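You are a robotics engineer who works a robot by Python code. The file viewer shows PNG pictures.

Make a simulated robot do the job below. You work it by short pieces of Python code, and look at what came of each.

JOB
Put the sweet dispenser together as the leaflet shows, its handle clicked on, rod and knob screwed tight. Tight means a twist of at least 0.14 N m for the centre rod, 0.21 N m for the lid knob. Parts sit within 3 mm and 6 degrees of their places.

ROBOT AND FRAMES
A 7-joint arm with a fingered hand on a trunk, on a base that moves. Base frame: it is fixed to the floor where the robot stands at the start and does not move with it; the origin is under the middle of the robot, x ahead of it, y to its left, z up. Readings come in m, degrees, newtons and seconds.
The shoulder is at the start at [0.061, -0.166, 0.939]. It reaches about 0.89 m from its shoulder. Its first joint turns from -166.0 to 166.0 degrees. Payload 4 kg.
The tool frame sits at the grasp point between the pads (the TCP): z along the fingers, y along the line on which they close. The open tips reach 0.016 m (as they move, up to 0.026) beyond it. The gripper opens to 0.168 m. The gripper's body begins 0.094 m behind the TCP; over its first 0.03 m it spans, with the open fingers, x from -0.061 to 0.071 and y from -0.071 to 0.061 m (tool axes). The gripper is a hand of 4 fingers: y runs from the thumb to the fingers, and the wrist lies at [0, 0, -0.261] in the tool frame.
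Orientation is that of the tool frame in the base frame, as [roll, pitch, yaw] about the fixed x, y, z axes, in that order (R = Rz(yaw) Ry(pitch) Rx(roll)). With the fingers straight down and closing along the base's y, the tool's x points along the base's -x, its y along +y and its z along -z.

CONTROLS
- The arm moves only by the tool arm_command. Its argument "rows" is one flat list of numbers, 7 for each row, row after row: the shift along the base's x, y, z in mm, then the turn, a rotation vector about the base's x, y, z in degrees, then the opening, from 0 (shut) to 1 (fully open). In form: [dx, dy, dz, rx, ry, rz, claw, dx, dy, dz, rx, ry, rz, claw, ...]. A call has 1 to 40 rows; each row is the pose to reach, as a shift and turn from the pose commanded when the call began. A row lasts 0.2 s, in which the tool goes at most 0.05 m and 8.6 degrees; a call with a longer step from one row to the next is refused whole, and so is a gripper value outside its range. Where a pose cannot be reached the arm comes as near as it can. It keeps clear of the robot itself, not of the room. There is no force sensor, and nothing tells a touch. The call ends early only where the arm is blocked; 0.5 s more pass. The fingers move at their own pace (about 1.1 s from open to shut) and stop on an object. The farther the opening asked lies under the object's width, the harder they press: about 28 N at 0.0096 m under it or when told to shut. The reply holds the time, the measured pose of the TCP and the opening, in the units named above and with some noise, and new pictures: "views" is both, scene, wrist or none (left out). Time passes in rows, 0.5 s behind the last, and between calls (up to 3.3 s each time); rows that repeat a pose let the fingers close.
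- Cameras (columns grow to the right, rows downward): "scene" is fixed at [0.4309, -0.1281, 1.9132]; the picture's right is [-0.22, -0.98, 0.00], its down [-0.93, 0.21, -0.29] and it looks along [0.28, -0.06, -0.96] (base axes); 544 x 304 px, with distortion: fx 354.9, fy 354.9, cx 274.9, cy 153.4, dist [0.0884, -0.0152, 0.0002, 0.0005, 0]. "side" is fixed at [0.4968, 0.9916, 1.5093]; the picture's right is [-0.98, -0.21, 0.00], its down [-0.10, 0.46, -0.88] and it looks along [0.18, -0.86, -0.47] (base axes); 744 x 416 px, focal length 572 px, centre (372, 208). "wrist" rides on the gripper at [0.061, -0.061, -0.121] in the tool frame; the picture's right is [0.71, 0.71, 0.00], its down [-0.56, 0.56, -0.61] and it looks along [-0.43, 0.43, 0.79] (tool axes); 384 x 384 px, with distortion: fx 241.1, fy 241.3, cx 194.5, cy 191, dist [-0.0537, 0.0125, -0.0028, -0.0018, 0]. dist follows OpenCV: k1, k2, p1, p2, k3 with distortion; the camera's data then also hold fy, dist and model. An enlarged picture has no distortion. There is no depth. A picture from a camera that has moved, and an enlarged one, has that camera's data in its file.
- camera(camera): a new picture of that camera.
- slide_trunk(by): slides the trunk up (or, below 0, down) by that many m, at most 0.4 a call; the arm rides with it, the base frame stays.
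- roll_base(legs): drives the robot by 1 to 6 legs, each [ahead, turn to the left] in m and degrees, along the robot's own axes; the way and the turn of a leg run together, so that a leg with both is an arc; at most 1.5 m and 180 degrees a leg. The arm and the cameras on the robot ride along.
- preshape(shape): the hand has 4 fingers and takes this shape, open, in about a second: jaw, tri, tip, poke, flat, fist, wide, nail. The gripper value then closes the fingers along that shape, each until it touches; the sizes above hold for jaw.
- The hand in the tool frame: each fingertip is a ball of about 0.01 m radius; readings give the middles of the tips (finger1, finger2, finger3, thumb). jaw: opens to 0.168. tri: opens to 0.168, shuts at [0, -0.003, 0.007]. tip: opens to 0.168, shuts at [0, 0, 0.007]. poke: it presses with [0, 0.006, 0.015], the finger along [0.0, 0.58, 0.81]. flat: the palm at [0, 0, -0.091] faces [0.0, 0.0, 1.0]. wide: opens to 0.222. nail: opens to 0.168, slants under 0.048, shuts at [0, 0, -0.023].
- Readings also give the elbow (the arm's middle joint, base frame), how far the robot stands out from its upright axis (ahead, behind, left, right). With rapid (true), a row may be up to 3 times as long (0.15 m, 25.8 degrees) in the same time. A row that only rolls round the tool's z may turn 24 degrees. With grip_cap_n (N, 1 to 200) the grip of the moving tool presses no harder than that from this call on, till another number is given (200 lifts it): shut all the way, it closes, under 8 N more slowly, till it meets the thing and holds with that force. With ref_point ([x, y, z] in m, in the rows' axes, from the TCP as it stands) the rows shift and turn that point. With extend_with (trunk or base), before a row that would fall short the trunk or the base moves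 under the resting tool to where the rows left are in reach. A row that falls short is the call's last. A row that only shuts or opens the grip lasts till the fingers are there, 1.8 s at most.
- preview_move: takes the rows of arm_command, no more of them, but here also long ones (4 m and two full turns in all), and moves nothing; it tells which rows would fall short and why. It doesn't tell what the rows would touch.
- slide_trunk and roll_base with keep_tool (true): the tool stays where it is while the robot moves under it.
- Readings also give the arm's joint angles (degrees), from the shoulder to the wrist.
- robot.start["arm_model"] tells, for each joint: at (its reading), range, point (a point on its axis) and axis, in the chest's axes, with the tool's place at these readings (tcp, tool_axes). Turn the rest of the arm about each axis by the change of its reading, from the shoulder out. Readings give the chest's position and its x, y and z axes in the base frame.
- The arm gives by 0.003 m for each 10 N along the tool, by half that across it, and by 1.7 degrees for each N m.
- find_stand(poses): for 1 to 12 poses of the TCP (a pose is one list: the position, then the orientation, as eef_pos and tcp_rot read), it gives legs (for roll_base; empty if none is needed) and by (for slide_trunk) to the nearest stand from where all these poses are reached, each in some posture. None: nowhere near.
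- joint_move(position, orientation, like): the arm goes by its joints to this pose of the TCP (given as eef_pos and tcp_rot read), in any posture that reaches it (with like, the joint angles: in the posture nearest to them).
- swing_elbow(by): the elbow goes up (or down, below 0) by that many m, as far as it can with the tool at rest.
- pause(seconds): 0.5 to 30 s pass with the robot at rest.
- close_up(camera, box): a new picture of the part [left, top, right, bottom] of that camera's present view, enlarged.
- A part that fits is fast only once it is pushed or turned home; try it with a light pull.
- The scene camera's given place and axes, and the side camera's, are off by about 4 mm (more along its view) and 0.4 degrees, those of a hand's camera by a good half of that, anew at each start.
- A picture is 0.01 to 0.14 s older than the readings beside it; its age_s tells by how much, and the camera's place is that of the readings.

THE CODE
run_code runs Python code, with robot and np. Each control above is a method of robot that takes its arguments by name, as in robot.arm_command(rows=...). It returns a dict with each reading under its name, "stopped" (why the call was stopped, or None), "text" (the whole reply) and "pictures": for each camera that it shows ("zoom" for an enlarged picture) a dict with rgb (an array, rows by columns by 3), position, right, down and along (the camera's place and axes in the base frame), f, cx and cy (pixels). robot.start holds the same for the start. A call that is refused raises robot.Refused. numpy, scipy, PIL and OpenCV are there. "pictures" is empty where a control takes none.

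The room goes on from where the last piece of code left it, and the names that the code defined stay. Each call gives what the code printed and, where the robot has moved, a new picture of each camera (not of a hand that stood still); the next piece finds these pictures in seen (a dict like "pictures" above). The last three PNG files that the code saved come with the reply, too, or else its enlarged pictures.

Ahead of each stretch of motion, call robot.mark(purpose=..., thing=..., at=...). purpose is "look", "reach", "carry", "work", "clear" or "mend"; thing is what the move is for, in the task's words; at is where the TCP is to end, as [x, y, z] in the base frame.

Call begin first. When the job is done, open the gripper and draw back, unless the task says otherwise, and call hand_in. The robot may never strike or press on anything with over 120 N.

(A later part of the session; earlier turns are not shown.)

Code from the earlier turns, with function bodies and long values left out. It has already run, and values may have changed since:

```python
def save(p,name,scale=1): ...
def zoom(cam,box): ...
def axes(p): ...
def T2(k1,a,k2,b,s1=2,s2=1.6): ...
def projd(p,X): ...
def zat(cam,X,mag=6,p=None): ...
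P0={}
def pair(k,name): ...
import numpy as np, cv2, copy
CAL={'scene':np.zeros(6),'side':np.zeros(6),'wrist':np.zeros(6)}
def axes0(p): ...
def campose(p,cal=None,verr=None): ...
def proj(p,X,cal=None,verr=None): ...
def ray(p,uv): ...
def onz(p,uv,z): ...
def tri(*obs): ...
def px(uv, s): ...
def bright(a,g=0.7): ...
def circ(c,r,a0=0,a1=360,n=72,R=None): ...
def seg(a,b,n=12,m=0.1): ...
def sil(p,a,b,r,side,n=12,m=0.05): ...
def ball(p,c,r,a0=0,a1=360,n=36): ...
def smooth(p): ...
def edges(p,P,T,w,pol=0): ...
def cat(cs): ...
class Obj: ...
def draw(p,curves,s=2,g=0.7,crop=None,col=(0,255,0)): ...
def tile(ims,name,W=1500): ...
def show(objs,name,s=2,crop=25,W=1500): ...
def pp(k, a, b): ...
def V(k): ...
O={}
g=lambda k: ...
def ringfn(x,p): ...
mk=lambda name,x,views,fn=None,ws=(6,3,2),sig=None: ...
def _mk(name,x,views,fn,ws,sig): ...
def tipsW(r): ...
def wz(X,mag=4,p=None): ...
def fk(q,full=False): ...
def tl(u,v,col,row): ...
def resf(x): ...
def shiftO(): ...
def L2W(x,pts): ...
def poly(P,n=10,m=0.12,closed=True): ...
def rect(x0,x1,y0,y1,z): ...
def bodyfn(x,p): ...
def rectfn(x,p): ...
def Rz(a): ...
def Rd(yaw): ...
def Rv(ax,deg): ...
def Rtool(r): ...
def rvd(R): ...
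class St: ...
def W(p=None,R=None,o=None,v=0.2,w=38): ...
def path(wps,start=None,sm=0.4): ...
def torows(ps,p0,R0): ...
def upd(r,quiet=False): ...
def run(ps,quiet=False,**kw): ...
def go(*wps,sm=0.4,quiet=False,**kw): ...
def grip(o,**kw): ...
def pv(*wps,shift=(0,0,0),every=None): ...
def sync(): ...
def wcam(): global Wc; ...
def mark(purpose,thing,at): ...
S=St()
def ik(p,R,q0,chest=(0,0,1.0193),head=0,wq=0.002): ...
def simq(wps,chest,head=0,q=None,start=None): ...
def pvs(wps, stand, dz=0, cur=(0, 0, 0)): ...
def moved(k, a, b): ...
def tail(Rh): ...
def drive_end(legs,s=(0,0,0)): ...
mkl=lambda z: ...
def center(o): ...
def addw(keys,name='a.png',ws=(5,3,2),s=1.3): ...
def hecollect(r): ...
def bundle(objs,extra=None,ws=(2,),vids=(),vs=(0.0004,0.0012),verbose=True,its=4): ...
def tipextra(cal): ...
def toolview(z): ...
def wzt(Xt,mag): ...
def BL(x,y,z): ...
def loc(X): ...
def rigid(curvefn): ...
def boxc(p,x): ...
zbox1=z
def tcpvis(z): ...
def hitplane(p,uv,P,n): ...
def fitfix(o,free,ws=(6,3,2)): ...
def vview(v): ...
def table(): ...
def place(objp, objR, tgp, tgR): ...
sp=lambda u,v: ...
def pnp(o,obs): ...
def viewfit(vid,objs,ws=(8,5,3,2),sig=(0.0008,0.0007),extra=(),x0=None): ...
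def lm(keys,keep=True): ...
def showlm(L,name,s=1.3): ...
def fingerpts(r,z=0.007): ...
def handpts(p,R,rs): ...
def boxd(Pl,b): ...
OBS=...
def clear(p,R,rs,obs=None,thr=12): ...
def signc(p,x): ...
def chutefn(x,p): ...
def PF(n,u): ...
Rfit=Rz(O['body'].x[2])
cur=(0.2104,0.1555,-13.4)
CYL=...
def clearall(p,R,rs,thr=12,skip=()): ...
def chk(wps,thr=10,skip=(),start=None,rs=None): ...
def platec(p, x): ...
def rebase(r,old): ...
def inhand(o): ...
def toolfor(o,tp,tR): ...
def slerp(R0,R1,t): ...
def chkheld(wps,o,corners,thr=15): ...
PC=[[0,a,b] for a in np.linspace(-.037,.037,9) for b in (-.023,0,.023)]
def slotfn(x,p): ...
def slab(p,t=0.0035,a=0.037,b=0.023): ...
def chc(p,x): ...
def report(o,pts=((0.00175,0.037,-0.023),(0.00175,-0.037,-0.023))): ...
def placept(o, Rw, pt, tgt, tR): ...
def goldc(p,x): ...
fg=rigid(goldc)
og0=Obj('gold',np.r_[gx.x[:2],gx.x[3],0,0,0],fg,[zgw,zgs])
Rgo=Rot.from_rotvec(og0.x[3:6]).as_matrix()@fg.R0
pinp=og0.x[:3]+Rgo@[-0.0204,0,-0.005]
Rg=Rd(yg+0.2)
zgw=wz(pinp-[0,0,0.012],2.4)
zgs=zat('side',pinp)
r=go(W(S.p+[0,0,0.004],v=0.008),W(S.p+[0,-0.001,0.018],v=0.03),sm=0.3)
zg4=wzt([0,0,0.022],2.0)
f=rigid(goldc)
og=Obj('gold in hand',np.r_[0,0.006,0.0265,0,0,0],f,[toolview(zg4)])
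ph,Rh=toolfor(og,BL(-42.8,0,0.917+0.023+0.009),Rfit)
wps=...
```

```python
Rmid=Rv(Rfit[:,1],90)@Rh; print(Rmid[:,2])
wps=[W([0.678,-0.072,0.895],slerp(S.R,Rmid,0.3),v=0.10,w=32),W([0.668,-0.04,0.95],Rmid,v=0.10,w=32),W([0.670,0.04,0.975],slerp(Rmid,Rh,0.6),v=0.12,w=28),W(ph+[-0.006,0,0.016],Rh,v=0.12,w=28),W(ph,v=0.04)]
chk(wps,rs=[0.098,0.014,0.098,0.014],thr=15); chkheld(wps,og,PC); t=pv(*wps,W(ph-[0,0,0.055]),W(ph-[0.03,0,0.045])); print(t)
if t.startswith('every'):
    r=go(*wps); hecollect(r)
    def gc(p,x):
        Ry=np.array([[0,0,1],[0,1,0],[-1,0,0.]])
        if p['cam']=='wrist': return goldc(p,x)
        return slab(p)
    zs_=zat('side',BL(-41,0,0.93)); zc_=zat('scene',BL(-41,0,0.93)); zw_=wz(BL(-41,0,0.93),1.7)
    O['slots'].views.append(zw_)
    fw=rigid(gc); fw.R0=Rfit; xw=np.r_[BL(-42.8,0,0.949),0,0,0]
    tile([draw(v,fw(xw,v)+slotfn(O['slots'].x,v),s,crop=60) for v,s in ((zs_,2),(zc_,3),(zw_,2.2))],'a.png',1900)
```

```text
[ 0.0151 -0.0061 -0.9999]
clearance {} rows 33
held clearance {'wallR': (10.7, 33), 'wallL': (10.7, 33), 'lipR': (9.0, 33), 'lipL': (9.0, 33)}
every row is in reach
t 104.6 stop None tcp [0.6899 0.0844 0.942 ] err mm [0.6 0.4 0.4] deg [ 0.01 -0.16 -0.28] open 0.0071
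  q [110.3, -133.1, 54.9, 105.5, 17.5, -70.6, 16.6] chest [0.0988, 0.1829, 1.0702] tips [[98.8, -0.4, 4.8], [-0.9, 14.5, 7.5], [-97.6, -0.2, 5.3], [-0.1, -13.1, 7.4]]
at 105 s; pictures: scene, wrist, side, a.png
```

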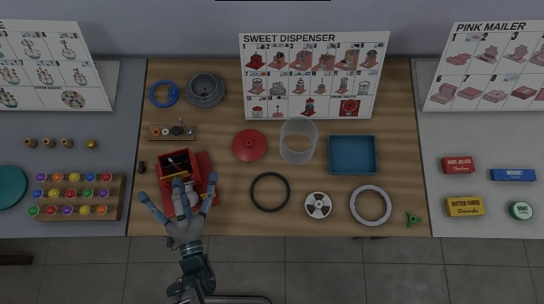

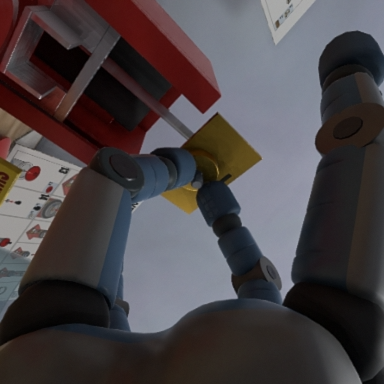

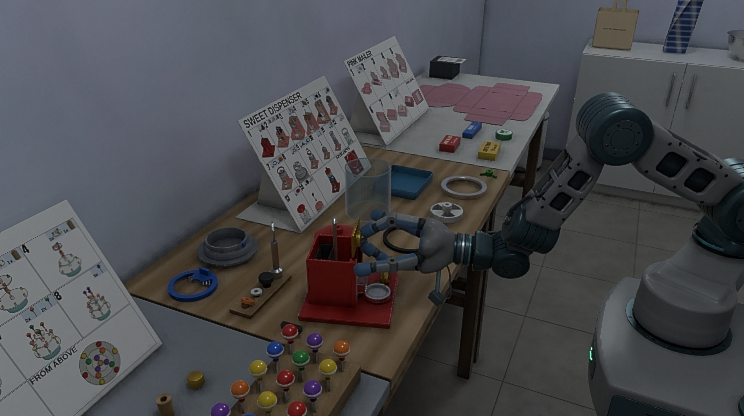

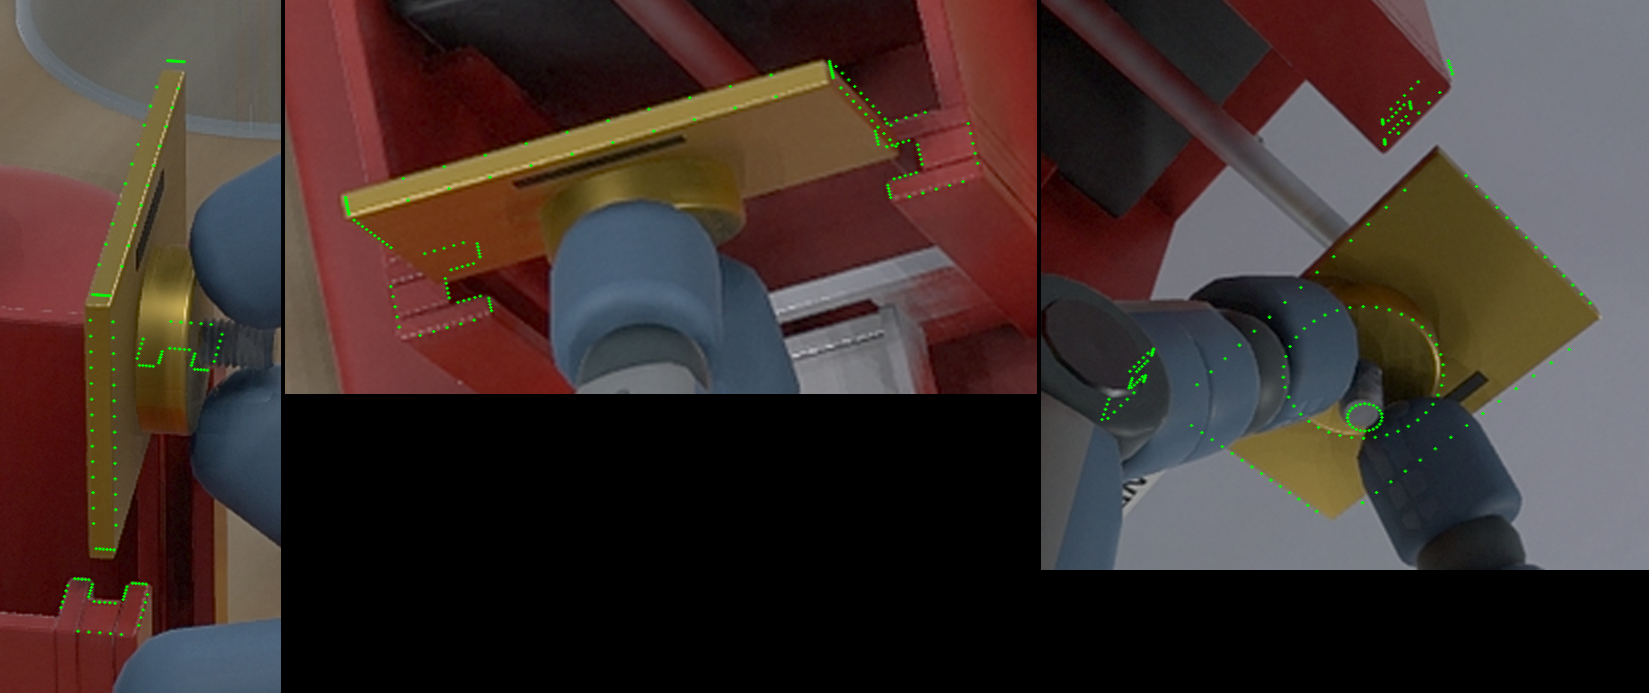

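```python
O['slots'].views.pop()
ow=Obj('gold held',xw+[0.0005,0.0005,-0.001,0,0,0],fw,[zs_,zc_]); ow.fit((6,4,3,2)); ow.rep(); Rw=report(ow)
viewfit(S.n,[],extra=[(ow,zw_)],ws=(6,3,2))
tile([draw(v,fw(ow.x,v)+slotfn(O['slots'].x,v),s,crop=60) for v,s in ((zs_,2),(zc_,3),(zw_,2.2))],'a.png',1900)
print(pv(W(S.p-[0,0,0.05],v=0.02),W(S.p-[0.03,0,0.045],v=0.02)))
```

```text
gold held [ 0.716   0.0867  0.9476 -0.0037 -0.0001 -0.0086] ['side 0.47px 57/74', 'scene 0.25px 68/70']
origin [-42.41   0.88 947.63] rot [-0.21  0.01 -0.5 ] [array([-40.35,  37.77, 924.49]), array([-40.99, -36.22, 924.77])]
view 46 [ 0.35 -0.73 -0.25] [0.004 0.002 0.   ] inl 70 / 120 vis-cmd [ 1.8   0.08 -0.08] [-0.07 -0.22 -0.16]
every row is in reach
at 105 s; pictures: scene, wrist, side, a.png
```

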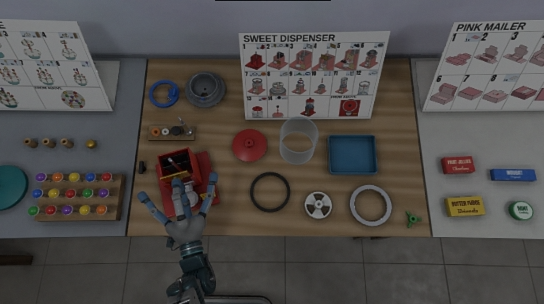

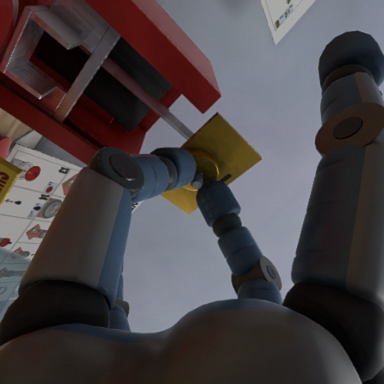

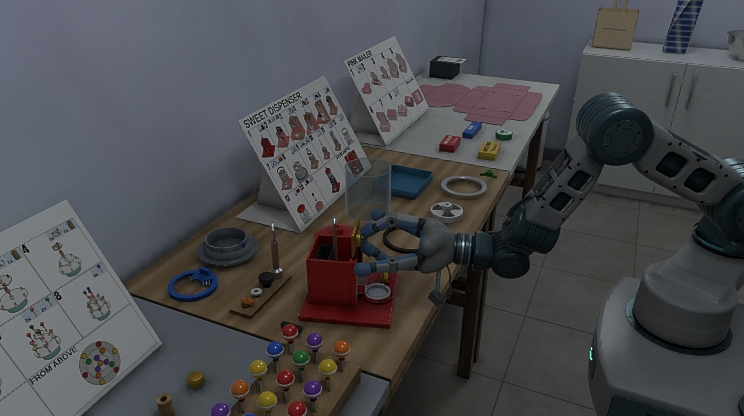

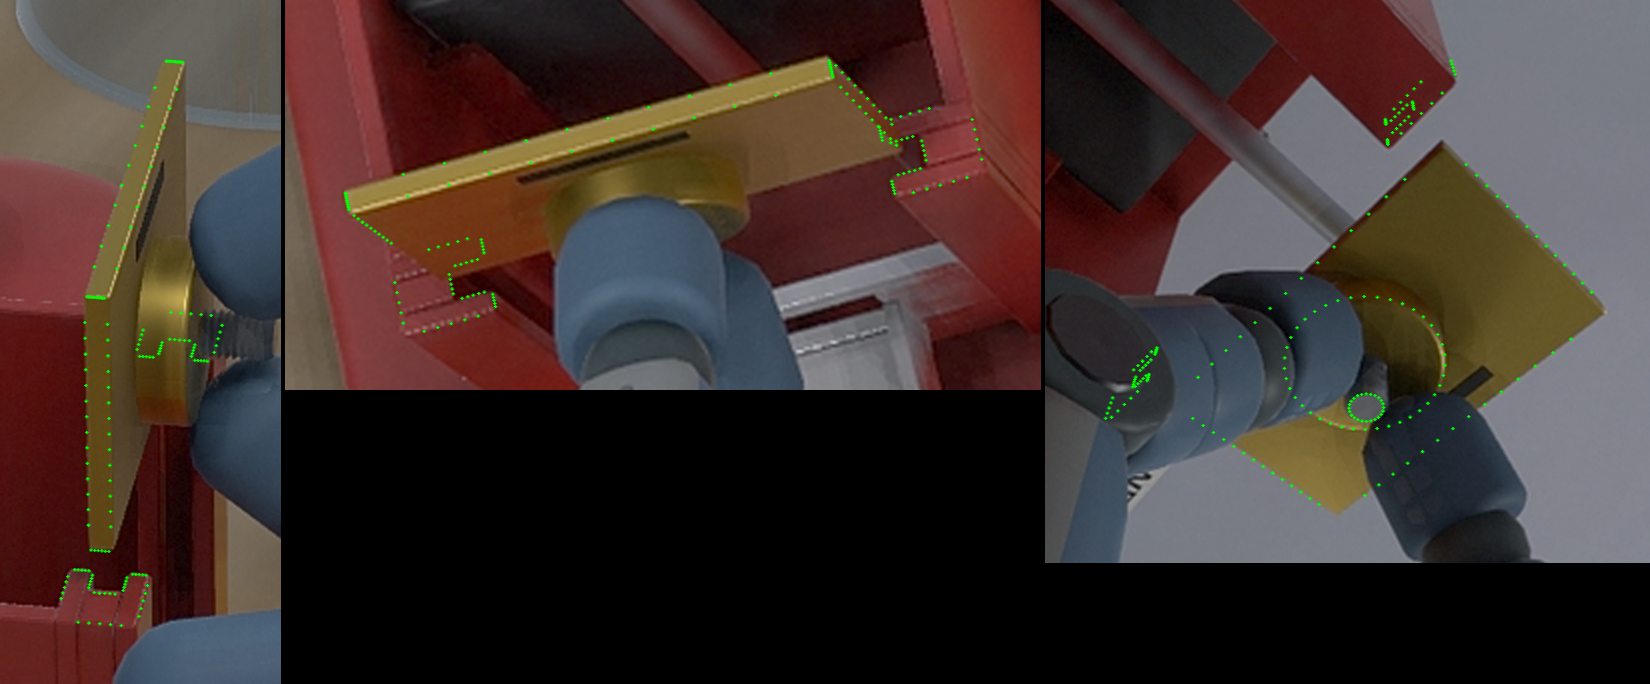

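```python
p1,R1=placept(ow,Rw,[0.00175,0,-0.023],BL(-41.25,0,0.9205),Rfit)
r=go(W(p1,R1,v=0.015,w=5),W(p1-[0,0,0.0075],v=0.012),sm=0.3); hecollect(r)
zs_=zat('side',BL(-41,0,0.92)); zc_=zat('scene',BL(-41,0,0.93))
ow=Obj('gold held',np.r_[BL(-43,0,0.936),0,0,0],fw,[zs_,zc_]); ow.fit((5,3,2)); ow.rep(); Rw=report(ow)
zk=zat('side',S.p+S.R@[0.065,-0.065,-0.13])
tile([draw(v,fw(ow.x,v),s,crop=80) for v,s in ((zs_,2.5),(zc_,3))]+[draw(zk,[S.p+S.R@[0.065,-0.065,-0.13]],1.5)],'a.png',1500)
```

```text
t 106.4 stop None tcp [0.6886 0.083  0.9301] err mm [-0.2  0.1  0.1] deg [ 0.2  -0.24 -0.08] open 0.0071
  q [108.9, -131.4, 56.8, 105.3, 16.8, -72.5, 16.6] chest [0.099, 0.1829, 1.0702] tips [[98.8, -0.4, 4.8], [-0.9, 14.5, 7.5], [-97.6, -0.2, 5.3], [-0.1, -13.1, 7.4]]
gold held [ 0.7153  0.0856  0.9362 -0.0039  0.0115 -0.0037] ['side 0.59px 48/74', 'scene 0.24px 61/70']
origin [-43.16  -0.2  936.23] rot [-0.17  0.67 -0.21] [array([-41.54,  36.73, 913.1 ]), array([-41.82, -37.27, 913.32])]
at 106 s; pictures: scene, wrist, side, a.png
```

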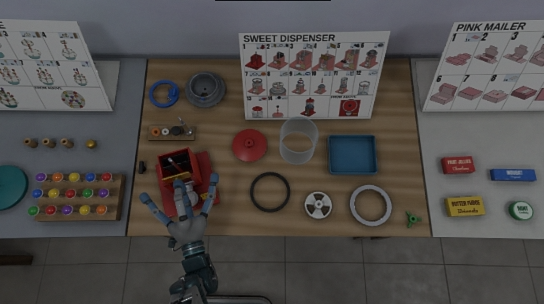

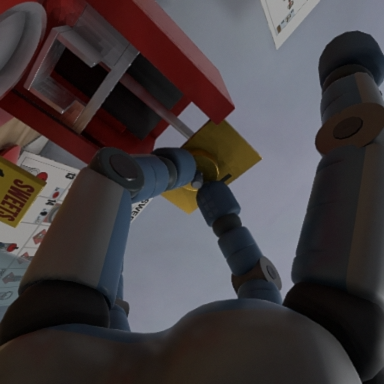

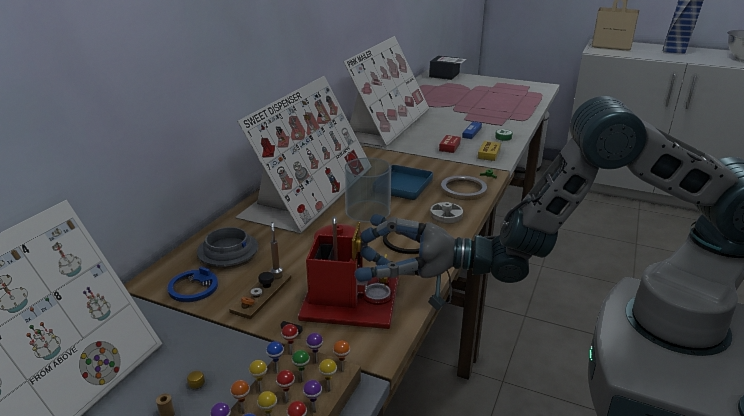

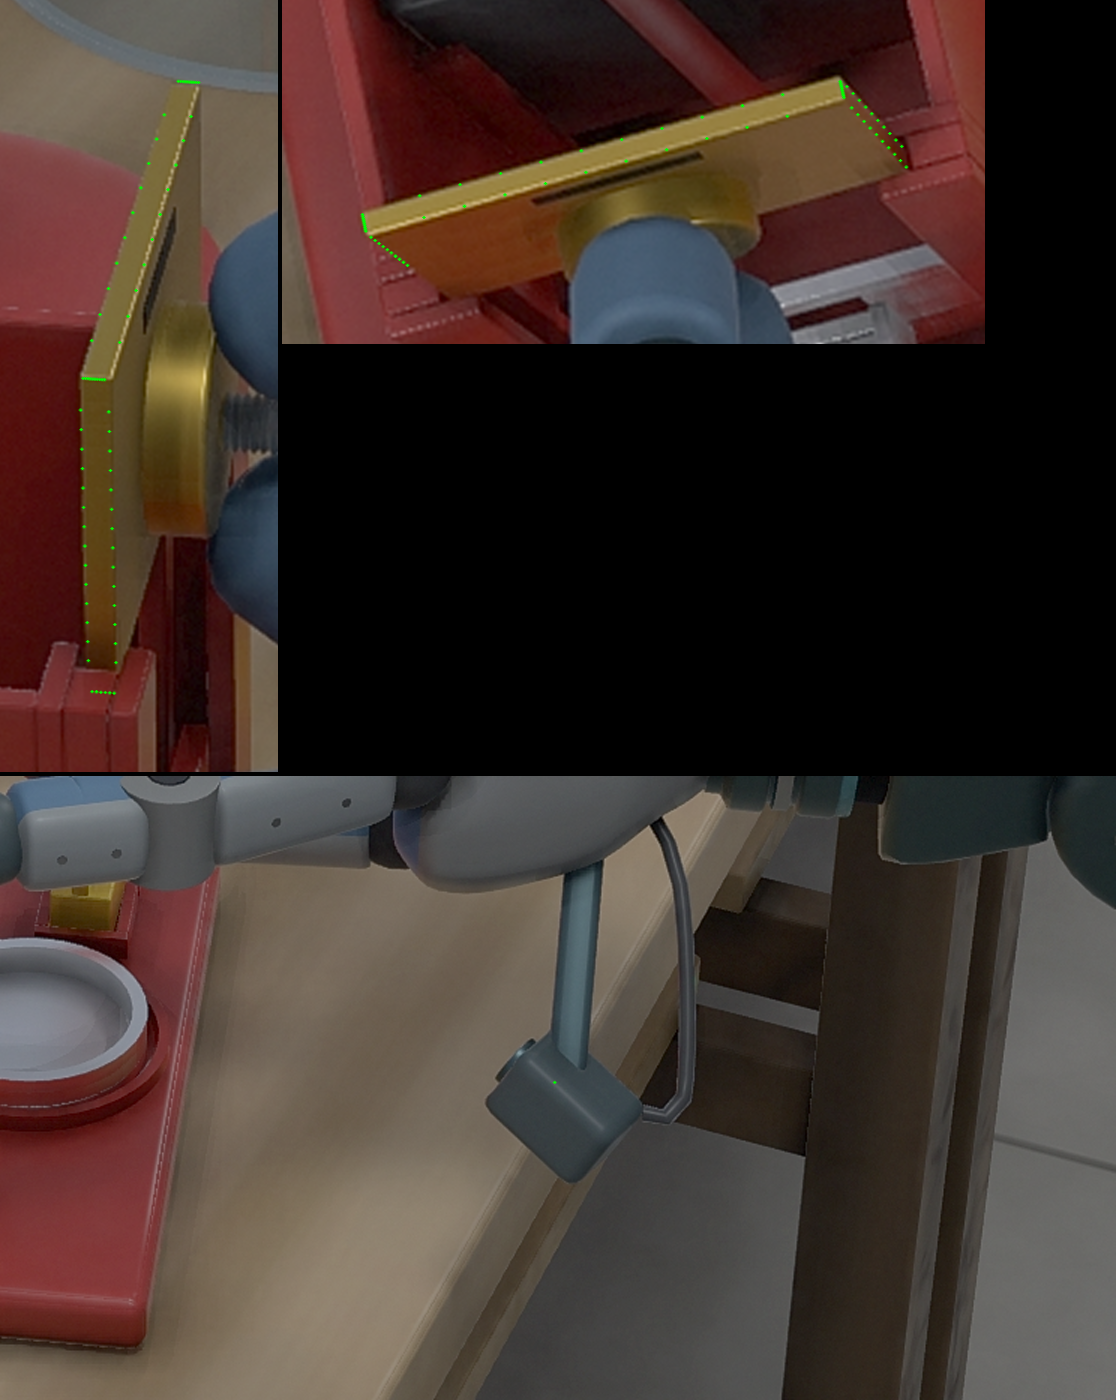

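```python
p1=S.p+Rfit@[0.0002,0.0001,0]; p1[2]=0.886
mark('carry','coin plate',p1)
r=go(W(p1,v=0.035),sm=0.3)
pb=S.p+Rfit@[-0.022,0,0.004]
mark('clear','coin plate',pb)
wps=[W(None,None,0.022),W(S.p+Rfit@[-0.001,0,0],None,0.024,v=0.004),W(pb,v=0.05)]
print(pv(*wps))
r=go(*wps,sm=0.2); hecollect(r)
zs_=zat('side',BL(-50,0,0.88)); zc_=zat('scene',BL(-41,0,0.90)); zw_=wz(BL(-45,0,0.88),1.7)
def gc2(p,x):
    Ry=np.array([[0,0,1],[0,1,0],[-1,0,0.]])
    if p['cam']=='scene': return [seg([0,.03,.023],[0,-.03,.023]),seg([.0035,.03,.023],[.0035,-.03,.023])]
    cs=[circ([-0.0204,0,-0.005],0.003,n=24,R=Ry),circ([-0.0079,0,-0.005],0.0148,n=40,R=Ry)]
    if p['cam']=='side': cs+=[sil(dict(p,position=Rfit.T@(campose(p)[0]-x[:3]),cam='none'),[-0.009,0,-0.005],[-0.019,0,-0.005],0.004,s,8) for s in (1,-1)]
    return cs
CAL['none']=np.zeros(6)
f2=rigid(gc2); f2.R0=Rfit; xg=np.r_[BL(-42.8,0,0.882),0,0,0]
tile([draw(v,f2(xg,v),s,crop=120) for v,s in ((zs_,2.5),(zc_,3),(zw_,2.2))],'a.png',1900)
```

```text
t 108.4 stop None tcp [0.6876 0.0844 0.886 ] err mm [-1.4  1.4  0. ] deg [ 0.2  -0.24 -0.08] open 0.0071
  q [111.1, -133.0, 65.9, 98.4, 16.8, -74.8, 16.8] chest [0.0989, 0.183, 1.0702] tips [[98.8, -0.4, 4.8], [-0.9, 14.5, 7.5], [-97.6, -0.2, 5.3], [-0.1, -13.1, 7.4]]
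every row is in reach
t 110.5 stop None tcp [0.6675 0.0823 0.8901] err mm [0.5 1.  0.1] deg [ 0.09 -0.05 -0.08] open 0.023
  q [113.9, -135.1, 63.8, 103.2, 16.7, -77.3, 16.8] chest [0.0988, 0.1829, 1.0701] tips [[123.3, -0.3, -12.9], [0.4, 20.4, 7.8], [-123.3, -0.3, -13.0], [-0.2, -22.0, 7.6]]
at 111 s; pictures: scene, wrist, side, a.png
```

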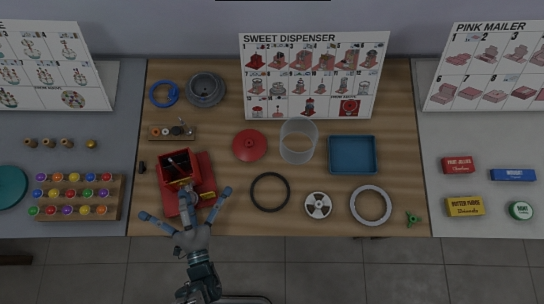

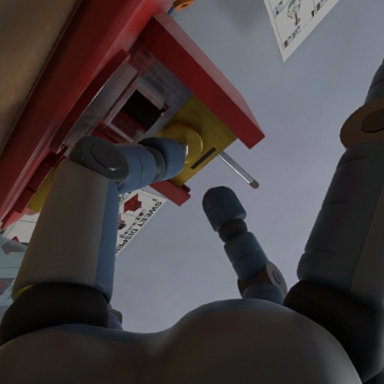

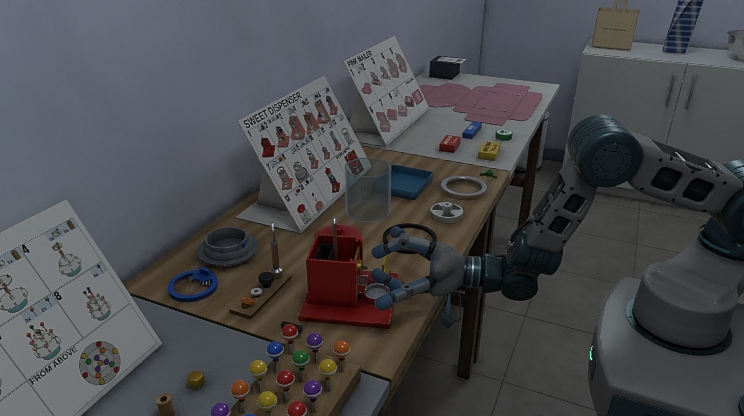

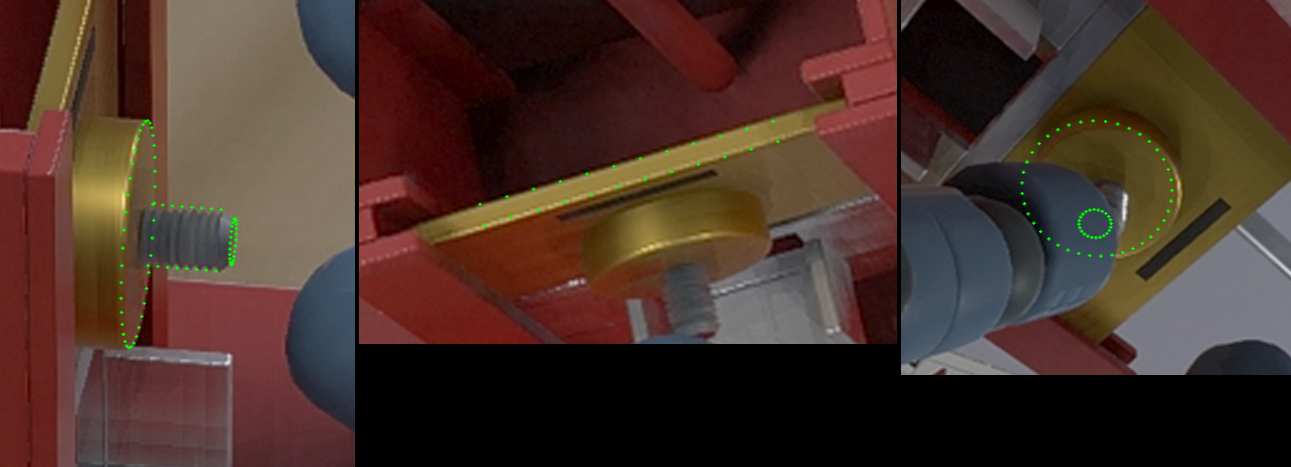

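```python
ow=Obj('gold in',xg,f2,[zs_,zc_]); fitfix(ow,[0,1,2,4],(4,3,2)); Rw=report(ow,((-0.0204,0,-0.005),(-0.008,0,-0.005)))
def rbox(p,c,R,h,rr,n=10):
    # silhouette edges of a box with half sizes h and edge radius rr
    o,_=campose(p); ol=R.T@(o-c); cs=[]; h=np.array(h)
    for ax in range(3):
        i,j=[k for k in range(3) if k!=ax]
        for si in (1,-1):
            for sj in (1,-1):
                a=np.zeros(3);a[i]=si*(h[i]-rr);a[j]=sj*(h[j]-rr); v=ol-a; v[ax]=0; v/=np.linalg.norm(v); e=np.zeros(3);e[ax]=1
                for s in (1,-1):
                    nn=s*np.cross(v,e)
                    if nn[i]*si>=0 and nn[j]*sj>=0:
                        q=a+rr*nn; cs.append(seg(c+R@(q-e*(h[ax]-rr)),c+R@(q+e*(h[ax]-rr)),n,0.05))
    return cs
def handlefn(x,p):
    c=np.array([x[0],x[1],x[3]-x[6]]); cs=rbox(p,c,Rz(x[2]),x[4:7],0.002)
    if p['cam']!='side':
        o,_=campose(p); az=np.degrees(np.arctan2(o[1]-x[1],o[0]-x[0])); cs.append(circ([x[0],x[1],0.7992],x[7],az-65,az+65,16))
    return cs
zh=zat('scene',[0.807,0.213,0.815])
oh0=Obj('handle',[0.8085,0.2135,np.radians(-12.6),0.8235,0.022,0.006,0.006,0.009],handlefn,[zh,P0['handle']['side'],zbox1]); oh0.fit((6,4,3,2)); oh0.rep(); print(np.degrees(oh0.x[2])); show([oh0],'a.png',3,crop=50)
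print('red lolly',tri(*pp('handle',(120,418),(512,941))))
print('board',[onz(P0['rack']['scene'],px(uv,2),0.8075).round(4) for uv in ((303,277),(288,445),(837,446),(848,277))], tri(*pp('rack',(303,277),(260,1186))))
```

```text
gold in [0.7176 0.0779 0.8764 0.     0.0162 0.    ] ['side 0.41px 52/80', 'scene 0.36px 18/24']
origin [-41.43  -8.05 876.36] rot [0.07 0.93 0.  ] [array([-61.9 ,  -8.05, 871.69]), array([-49.51,  -8.05, 871.49])]
handle [ 0.8084  0.214  -0.1796  0.8245  0.0207  0.01    0.006   0.0048] ['scene 0.19px 51/76', 'side 0.20px 24/60', 'wrist 0.16px 59/76']
-10.287494340420377
red lolly (array([0.7807, 0.299 , 0.8793]), array([0.3365, 0.3365]))
board [array([0.9505, 0.1817, 0.8075]), array([0.9021, 0.1911, 0.8075]), array([0.8701, 0.0447, 0.8075]), array([0.9186, 0.0345, 0.8075])] (array([0.95  , 0.1815, 0.808 ]), array([0.2186, 0.2186]))
at 111 s; pictures: a.png
```

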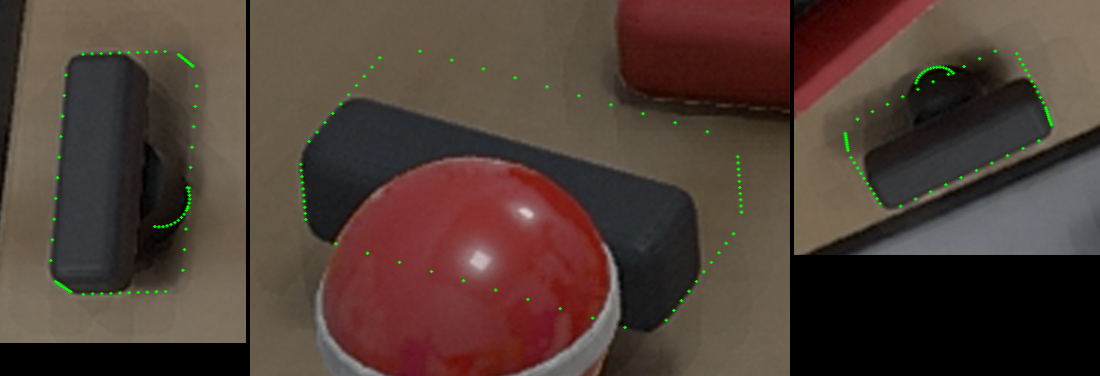

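```python
ow.x=xg.copy(); fitfix(ow,[0,2,4],(4,3,2)); Rw=report(ow,((-0.0204,0,-0.005),(-0.008,0,-0.005)))
oh0.x=np.array([0.8092,0.2182,np.radians(-12.6),0.8228,0.022,0.006,0.005,0.009]); fitfix(oh0,[0,1,2,3],(4,3,2)); oh0.fit((2,2)); oh0.rep(); print(np.degrees(oh0.x[2])); show([oh0],'a.png',3,crop=50)
```

```text
gold in [0.7157 0.0858 0.8813 0.     0.0045 0.    ] ['side 0.55px 47/80', 'scene 0.38px 18/24']
origin [-42.73  -0.01 881.34] rot [ 0.02  0.26 -0.  ] [array([-63.15,  -0.  , 876.43]), array([-50.75,  -0.  , 876.37])]
handle [ 0.8078  0.2184 -0.1822  0.824   0.022   0.006   0.005   0.009 ] ['scene 0.61px 41/76', 'side 0.27px 23/60', 'wrist 0.39px 46/76']
handle [ 0.8092  0.2183 -0.1785  0.8245  0.0206  0.0056  0.0062  0.0091] ['scene 0.10px 69/76', 'side 0.16px 53/60', 'wrist 0.15px 74/76']
-10.227372792512046
at 111 s; pictures: a.png
```

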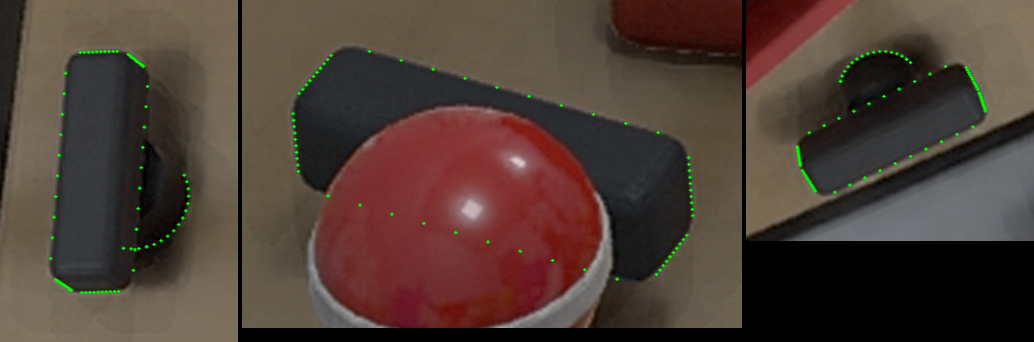

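```python
hx=oh0.x; hyaw=np.degrees(hx[2])
OBS['plate2']=[-43,-39,-37,37,859,905]; OBS['boss']=[-51,-43,-15,15,861,892]; OBS['sign']=[-92.3,-88,-78.5,-38,813,861]
CYL['lolly']=(0.7807,0.299,0.017,0.896); CYL['lolly2']=(0.735,0.309,0.017,0.896); CYL['lolly3']=(0.69,0.319,0.017,0.896)
Rhd=PF([0,0,1],Rz(hx[2])@[0,1,0])      # handle frame; origin: middle of the hub's mouth
hp0=np.array([hx[0],hx[1],0.7992]); PIN=BL(-50.9,0,0.8764)
for ty,tp_ in ((8,0),(7,3)):
    Rg=Rv(Rz(hx[2])@[1,0,0],-tp_)@Rv(Rz(hx[2])@[0,1,0],-ty)@Rd(hyaw-45); pg=np.array([hx[0],hx[1],0.8176])-0.007*Rg[:,2]
    Rin=Rfit@Rhd.T@Rg; pin_=PIN+Rfit@Rhd.T@(pg-hp0)
    print(Rg[:,2],Rin[:,2],loc(pin_))
    print('pick',clearall(pg,Rg,[0.027]*4)); print('home',clearall(pin_,Rin,[0.020]*4),clearall(pin_,Rin,[0.025]*4))
Rmid0=Rv(Rfit[:,1],90)@S.R
w1=[W(S.p+[0,0.005,0.05],v=0.15),W([0.70,0.17,0.985],Rmid0,v=0.15)]
w2=[W([0.775,0.213,0.95],slerp(Rmid0,Rg,0.7),0.04),W(pg-Rg[:,2]*0.04,Rg,0.036,v=0.15)]
chk(w1,rs=[0.124,0.021,0.124,0.021],thr=15); print(clearall(w1[-1]['p'],Rmid0,[0.094]*4,20)); chk(w2+[W(pg)],start=(w1[-1]['p'],Rmid0,0.168),thr=15)
Rm2=Rv(Rfit[:,1],90)@Rin
w3=[W(pg-Rg[:,2]*0.10,v=0.12),W([0.70,0.19,0.95],Rm2),W(pin_+Rfit@[-0.035,0.01,0.045],slerp(Rm2,Rin,0.85)),W(pin_+Rfit@[-0.02,0,0],Rin),W(pin_+Rfit@[0.008,0,0]),W(pin_+Rfit@[-0.03,0,0.005]),W(pin_+Rfit@[-0.03,0,0.08])]
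chk(w3[:5],start=(pg,Rg,0.022),thr=15)
ps=[k for k in w1+w2+[W(pg)]]
cur=(0.0988,0.1829,-13.3)
for back in (0,0.04,0.07):
    A2=(cur[0]-back*np.cos(np.radians(13.3)),cur[1]+back*np.sin(np.radians(13.3)),cur[2])
    pre=[moved(k,cur,A2) for k in ps+w3[:1]]
    print(back,pvs(pre+w3[1:],A2,0,cur))
```

```text
[ 0.137  -0.0247 -0.9903] [ 0.9979 -0.0646 -0.    ] [-76.2319   0.9742 876.4   ]
pick {'f1-table': 6.2, 'f1-lolly': 3.4, 'f2-table': 11.6, 'f3-table': 11.6, 'th-table': 6.2}
home {'f1-boss': 6.8, 'f2-boss': 10.8, 'f3-dish': 7.9, 'f3-sign': 3.4, 'f3-chute': 9.5, 'f3-boss': 10.8, 'th-chute': 6.9, 'th-boss': 6.8} {'f1-boss': 6.7, 'f2-boss': 11.5, 'f3-plate': 10.6, 'f3-dish': 7.3, 'f3-sign': 1.0, 'f3-chute': 7.1, 'f3-boss': 11.5, 'th-plate': 9.9, 'th-chute': 4.1, 'th-boss': 6.7}
[ 0.1107 -0.0728 -0.9912] [ 0.9975 -0.0473 -0.0519] [-76.2383   0.8531 876.7636]
pick {'f1-table': 5.6, 'f1-lolly': 1.2, 'f2-table': 10.2, 'th-table': 7.6}
home {'f1-boss': 6.3, 'f2-boss': 9.8, 'f3-dish': 10.7, 'f3-sign': 3.4, 'f3-chute': 9.9, 'f3-boss': 11.3, 'th-chute': 7.8, 'th-boss': 7.8} {'f1-boss': 6.1, 'f2-boss': 10.3, 'f3-dish': 9.7, 'f3-sign': 0.8, 'f3-chute': 7.6, 'th-chute': 4.7, 'th-boss': 7.9}
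clearance {'th-dish': (11.4, 1), 'cam-table': (4.7, 1)} rows 16
{}
Traceback (most recent call last):
  File "code87", line 15, in <module>
    chk(w1,rs=[0.124,0.021,0.124,0.021],thr=15); print(clearall(w1[-1]['p'],Rmid0,[0.094]*4,20)); chk(w2+[W(pg)],start=(w1[-1]['p'],Rmid0,0.168),thr=15)
                                                                                                  ~~~^^^^^^^^^^^^^^^^^^^^^^^^^^^^^^^^^^^^^^^^^^^^^^^^^^^
  File "code59", line 22, in chk
    pp_=prev[0]*(1-t)+p*t; RR=Slerp([0,1],Rot.from_matrix([prev[1],R]))(t).as_matrix()
        ~~~~~~~^^~~~~
TypeError: can't multiply sequence by non-int of type 'float'
at 111 s; pictures: none, as the robot has not moved
```

```python
def W(p=None,R=None,o=None,v=0.2,w=38): return dict(p=None if p is None else np.array(p,float),R=R,o=o,v=v,w=w)
Rg=Rv(Rz(hx[2])@[0,1,0],-8)@Rd(hyaw-45); pg=np.array([hx[0],hx[1],0.8176])-0.007*Rg[:,2]
Rin=Rfit@Rhd.T@Rg; pin_=PIN+Rfit@Rhd.T@(pg-hp0)
w1=[W(S.p+[0,0.005,0.05],v=0.15),W([0.70,0.17,0.985],Rmid0,v=0.15)]
w2=[W([0.78,0.208,0.95],slerp(Rmid0,Rg,0.8),0.036),W(pg-Rg[:,2]*0.05,Rg,0.034,v=0.15)]
chk(w2+[W(pg)],start=(w1[-1]['p'],Rmid0,0.168),thr=15)
Rm2=Rv(Rfit[:,1],90)@Rin
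w3=[W(pg-Rg[:,2]*0.105,v=0.12),W([0.70,0.19,0.96],Rm2),W(pin_+Rfit@[-0.035,0.01,0.045],slerp(Rm2,Rin,0.85)),W(pin_+Rfit@[-0.02,0,0],Rin),W(pin_+Rfit@[0.008,0,0]),W(pin_+Rfit@[-0.03,0,0.005]),W(pin_+Rfit@[-0.03,0,0.08])]
chk(w3[:4],start=(pg,Rg,0.022),thr=15)
ps=[k for k in w1+w2+[W(pg)]]
cur=(0.0988,0.1829,-13.3)
for back in (0,0.04,0.07):
    A2=(cur[0]-back*np.cos(np.radians(13.3)),cur[1]+back*np.sin(np.radians(13.3)),cur[2])
    pre=[moved(k,cur,A2) for k in ps+w3[:1]]
    print(back,pvs(pre+w3[1:],A2,0,cur))
```

```text
clearance {'f3-post': (12.3, 3), 'f1-lolly': (3.8, 11), 'f1-table': (6.3, 11), 'th-plate': (12.5, 11), 'th-table': (6.3, 11), 'f2-table': (11.5, 11), 'f3-table': (11.5, 11)} rows 11
clearance {'f1-table': (9.6, 1), 'f1-lolly': (6.7, 1), 'f2-table': (13.5, 1), 'f3-table': (13.5, 1), 'th-table': (9.6, 1), 'f3-sign': (10.3, 29), 'f3-dish': (14.5, 29), 'th-dish': (14.9, 29)} rows 29
0 would fall short: row 9, 11, 12 (row 9: joint 2, 5 at its end (1 is at the shoulder); short by 0.022 m and 7.0 degrees; another posture of the arm rea
0.04 every row is in reach
0.07 every row is in reach
at 111 s; pictures: scene, wrist, side
```

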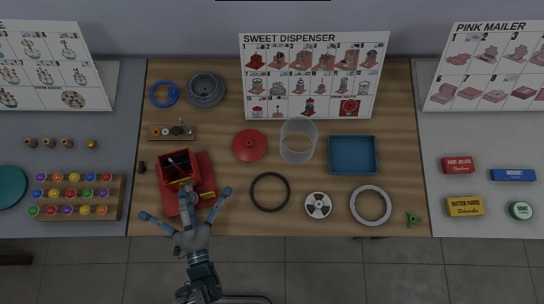

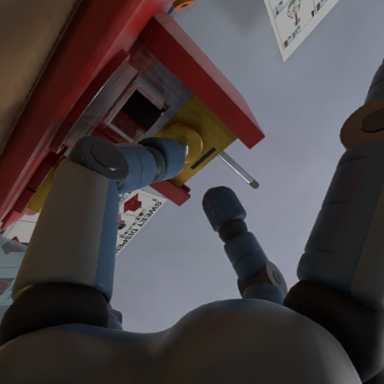

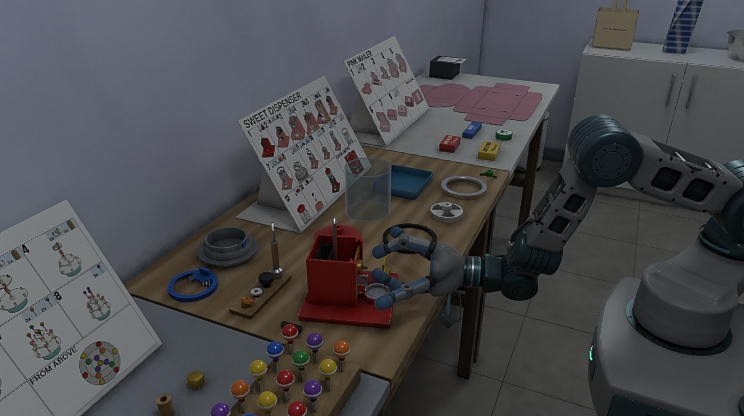

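```python
w1=[W(S.p+[0,0.005,0.055],v=0.15),W([0.715,0.185,1.015],Rmid0,v=0.15)]
w2=[W([0.775,0.215,1.005],slerp(Rmid0,Rg,0.7),0.034),W(pg-Rg[:,2]*0.10,Rg,0.034,v=0.12),W(pg-Rg[:,2]*0.045,Rg,0.034,v=0.12)]
print(pv(*w1,*w2,W(pg)))
mark('reach','handle',pg)
r=go(*w1,quiet=True)
r=robot.preshape(shape='jaw'); S.o=0.168; upd(r,True)
r=go(*w2); hecollect(r)
z=wz([hx[0],hx[1],0.815],3); oh0.views.append(z); L=lm(['wwash'],keep=False); viewfit(S.n,[oh0],extra=L,ws=(12,6,3,2)); showlm([(oh0,z)]+L,'a.png',1.8)
```

```text
every row is in reach
t 118.2 stop None tcp [0.8021 0.2208 0.8693] err mm [0.  1.2 0.2] deg [-0.14 -0.25 -0.08] open 0.0331
  q [25.2, -58.6, 51.2, 61.7, 8.3, 59.6, -22.1] chest [0.0991, 0.1821, 1.0683] tips [[26.1, -0.1, 7.5], [-0.7, 25.6, 7.1], [-26.2, 0.6, 6.8], [1.1, -26.0, 6.3]]
view 52 [ 0.92 -0.23  0.78] [0.008 0.012 0.004] inl 107 / 196 vis-cmd [ 0.85  1.45 -0.47] [-0.05 -0.34 -0.05]
at 118 s; pictures: scene, wrist, side, a.png
```

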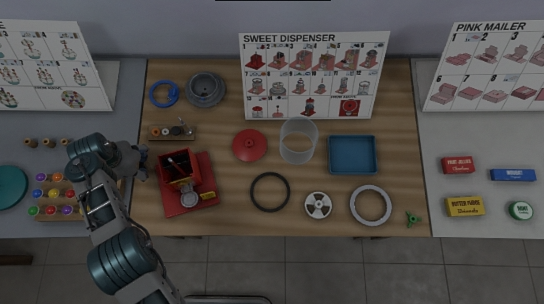

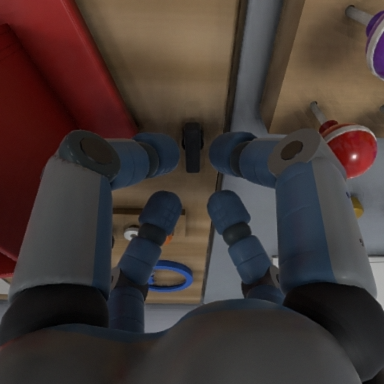

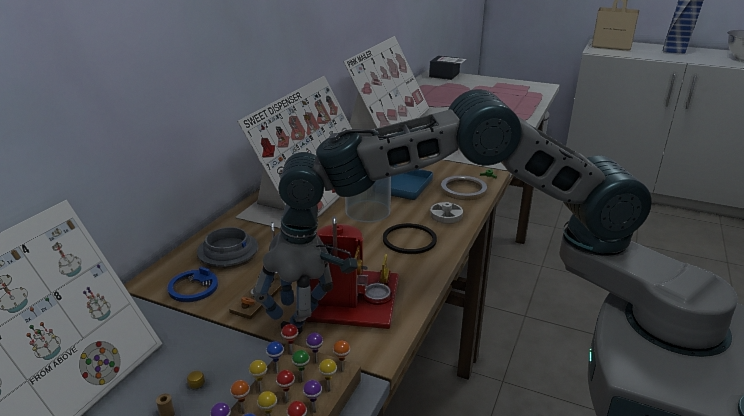

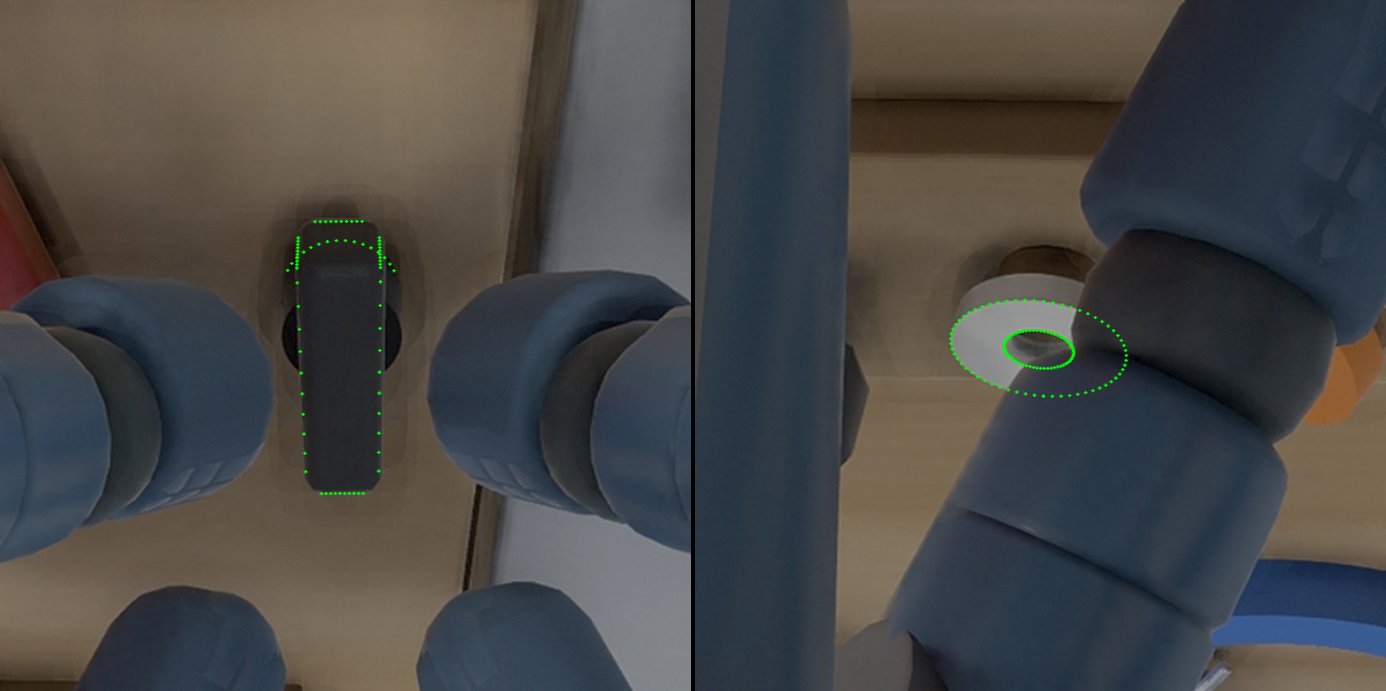

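```python
import inspect
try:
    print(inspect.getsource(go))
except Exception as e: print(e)
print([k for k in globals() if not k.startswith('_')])
a=robot.camera(camera='scene')['pictures']['scene']; b=robot.camera(camera='side')['pictures']['side']; c=robot.camera(camera='wrist')['pictures']['wrist']
from PIL import Image
tile([a['rgb'],b['rgb'],c['rgb']],'now.png')
```

```text
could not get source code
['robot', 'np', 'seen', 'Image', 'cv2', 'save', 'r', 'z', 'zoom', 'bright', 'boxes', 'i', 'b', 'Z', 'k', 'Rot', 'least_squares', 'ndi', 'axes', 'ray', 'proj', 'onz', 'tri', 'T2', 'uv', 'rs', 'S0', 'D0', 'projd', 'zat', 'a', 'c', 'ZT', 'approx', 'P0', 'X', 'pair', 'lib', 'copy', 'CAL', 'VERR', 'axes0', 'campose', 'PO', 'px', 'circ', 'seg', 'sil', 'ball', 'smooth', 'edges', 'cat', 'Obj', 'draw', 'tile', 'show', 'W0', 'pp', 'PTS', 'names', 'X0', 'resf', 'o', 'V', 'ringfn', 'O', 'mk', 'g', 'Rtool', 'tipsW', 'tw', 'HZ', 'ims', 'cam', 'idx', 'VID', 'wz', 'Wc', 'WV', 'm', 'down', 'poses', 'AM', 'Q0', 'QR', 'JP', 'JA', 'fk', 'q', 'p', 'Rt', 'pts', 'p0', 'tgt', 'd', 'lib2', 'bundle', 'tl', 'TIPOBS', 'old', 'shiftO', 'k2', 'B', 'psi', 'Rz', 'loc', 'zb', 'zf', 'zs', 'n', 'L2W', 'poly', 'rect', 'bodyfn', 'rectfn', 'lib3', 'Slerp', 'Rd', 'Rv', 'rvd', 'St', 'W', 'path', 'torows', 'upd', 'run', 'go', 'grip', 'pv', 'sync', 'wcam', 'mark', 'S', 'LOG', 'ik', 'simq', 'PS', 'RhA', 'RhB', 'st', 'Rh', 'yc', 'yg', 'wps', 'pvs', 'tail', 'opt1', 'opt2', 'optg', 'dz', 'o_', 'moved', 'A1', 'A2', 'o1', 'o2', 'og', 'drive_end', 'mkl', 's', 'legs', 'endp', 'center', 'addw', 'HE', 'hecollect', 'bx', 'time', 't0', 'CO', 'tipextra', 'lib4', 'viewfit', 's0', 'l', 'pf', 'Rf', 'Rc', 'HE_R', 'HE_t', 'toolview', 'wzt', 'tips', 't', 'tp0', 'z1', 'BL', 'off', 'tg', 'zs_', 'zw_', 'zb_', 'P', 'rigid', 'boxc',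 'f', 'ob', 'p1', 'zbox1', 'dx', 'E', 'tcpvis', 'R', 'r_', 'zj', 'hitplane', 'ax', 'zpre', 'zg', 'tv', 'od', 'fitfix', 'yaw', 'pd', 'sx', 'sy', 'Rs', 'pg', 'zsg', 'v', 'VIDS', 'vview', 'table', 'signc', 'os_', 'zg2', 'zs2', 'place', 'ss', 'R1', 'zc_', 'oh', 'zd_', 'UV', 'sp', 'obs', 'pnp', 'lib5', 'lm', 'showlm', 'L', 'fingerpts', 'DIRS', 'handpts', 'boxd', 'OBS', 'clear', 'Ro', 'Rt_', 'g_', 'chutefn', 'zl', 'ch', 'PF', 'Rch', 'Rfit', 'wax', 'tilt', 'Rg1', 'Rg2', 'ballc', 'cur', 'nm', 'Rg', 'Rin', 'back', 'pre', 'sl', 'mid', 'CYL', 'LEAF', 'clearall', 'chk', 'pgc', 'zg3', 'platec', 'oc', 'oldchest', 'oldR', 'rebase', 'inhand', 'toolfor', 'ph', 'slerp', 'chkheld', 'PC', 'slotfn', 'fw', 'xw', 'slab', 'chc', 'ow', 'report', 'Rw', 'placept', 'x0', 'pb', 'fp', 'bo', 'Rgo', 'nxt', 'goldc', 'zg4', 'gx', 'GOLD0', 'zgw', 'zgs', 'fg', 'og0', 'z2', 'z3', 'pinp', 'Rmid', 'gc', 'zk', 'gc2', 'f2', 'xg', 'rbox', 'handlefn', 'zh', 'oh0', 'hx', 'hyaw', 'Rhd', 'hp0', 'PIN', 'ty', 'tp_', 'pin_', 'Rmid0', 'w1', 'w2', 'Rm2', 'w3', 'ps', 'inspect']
at 118 s; pictures: now.png
```

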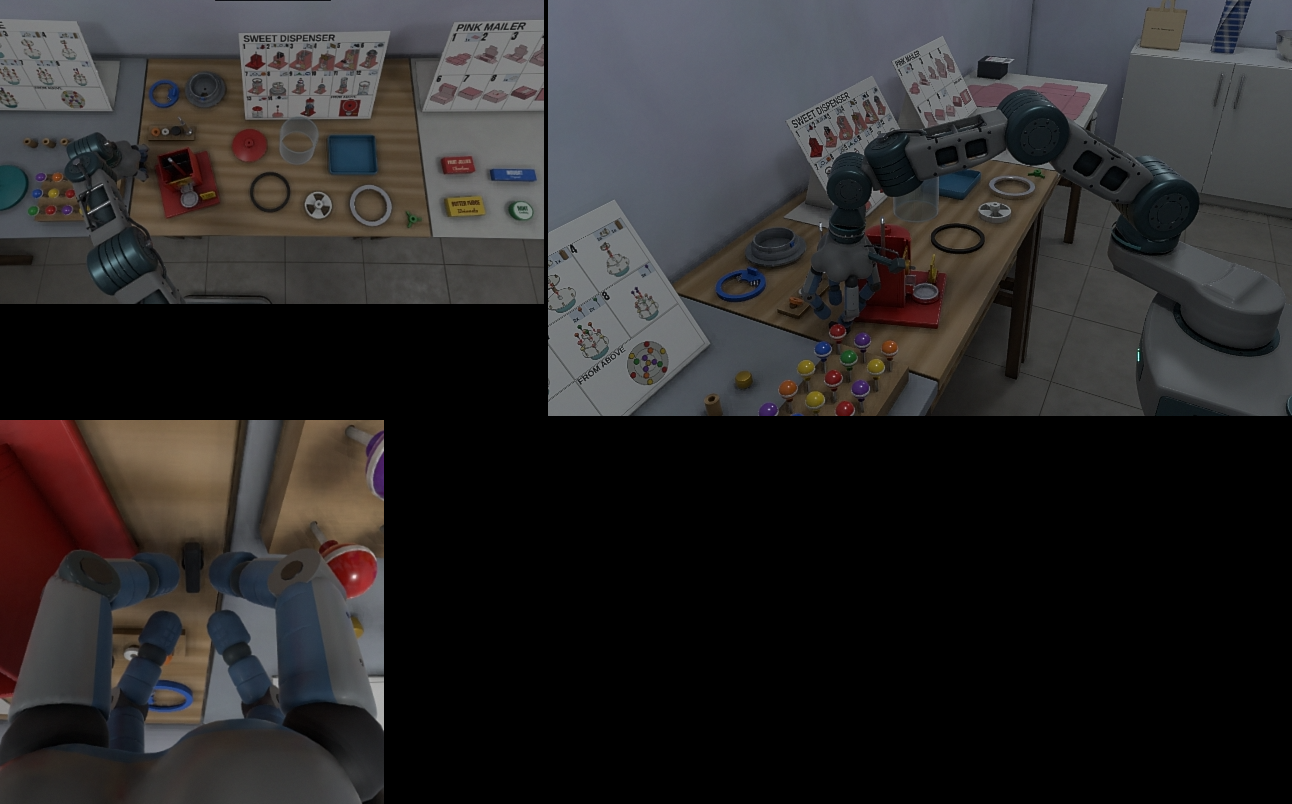

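```python
r=robot.camera(camera='wrist')
print(r.keys())
print(r['text'][:1500])
z=wz(np.array([0.8092,0.2183,0.83]),3)
```

```text
dict_keys(['stopped', 'text', 'taken', 'pictures'])
taken
at 118 s; pictures: 461_zoom.png
```

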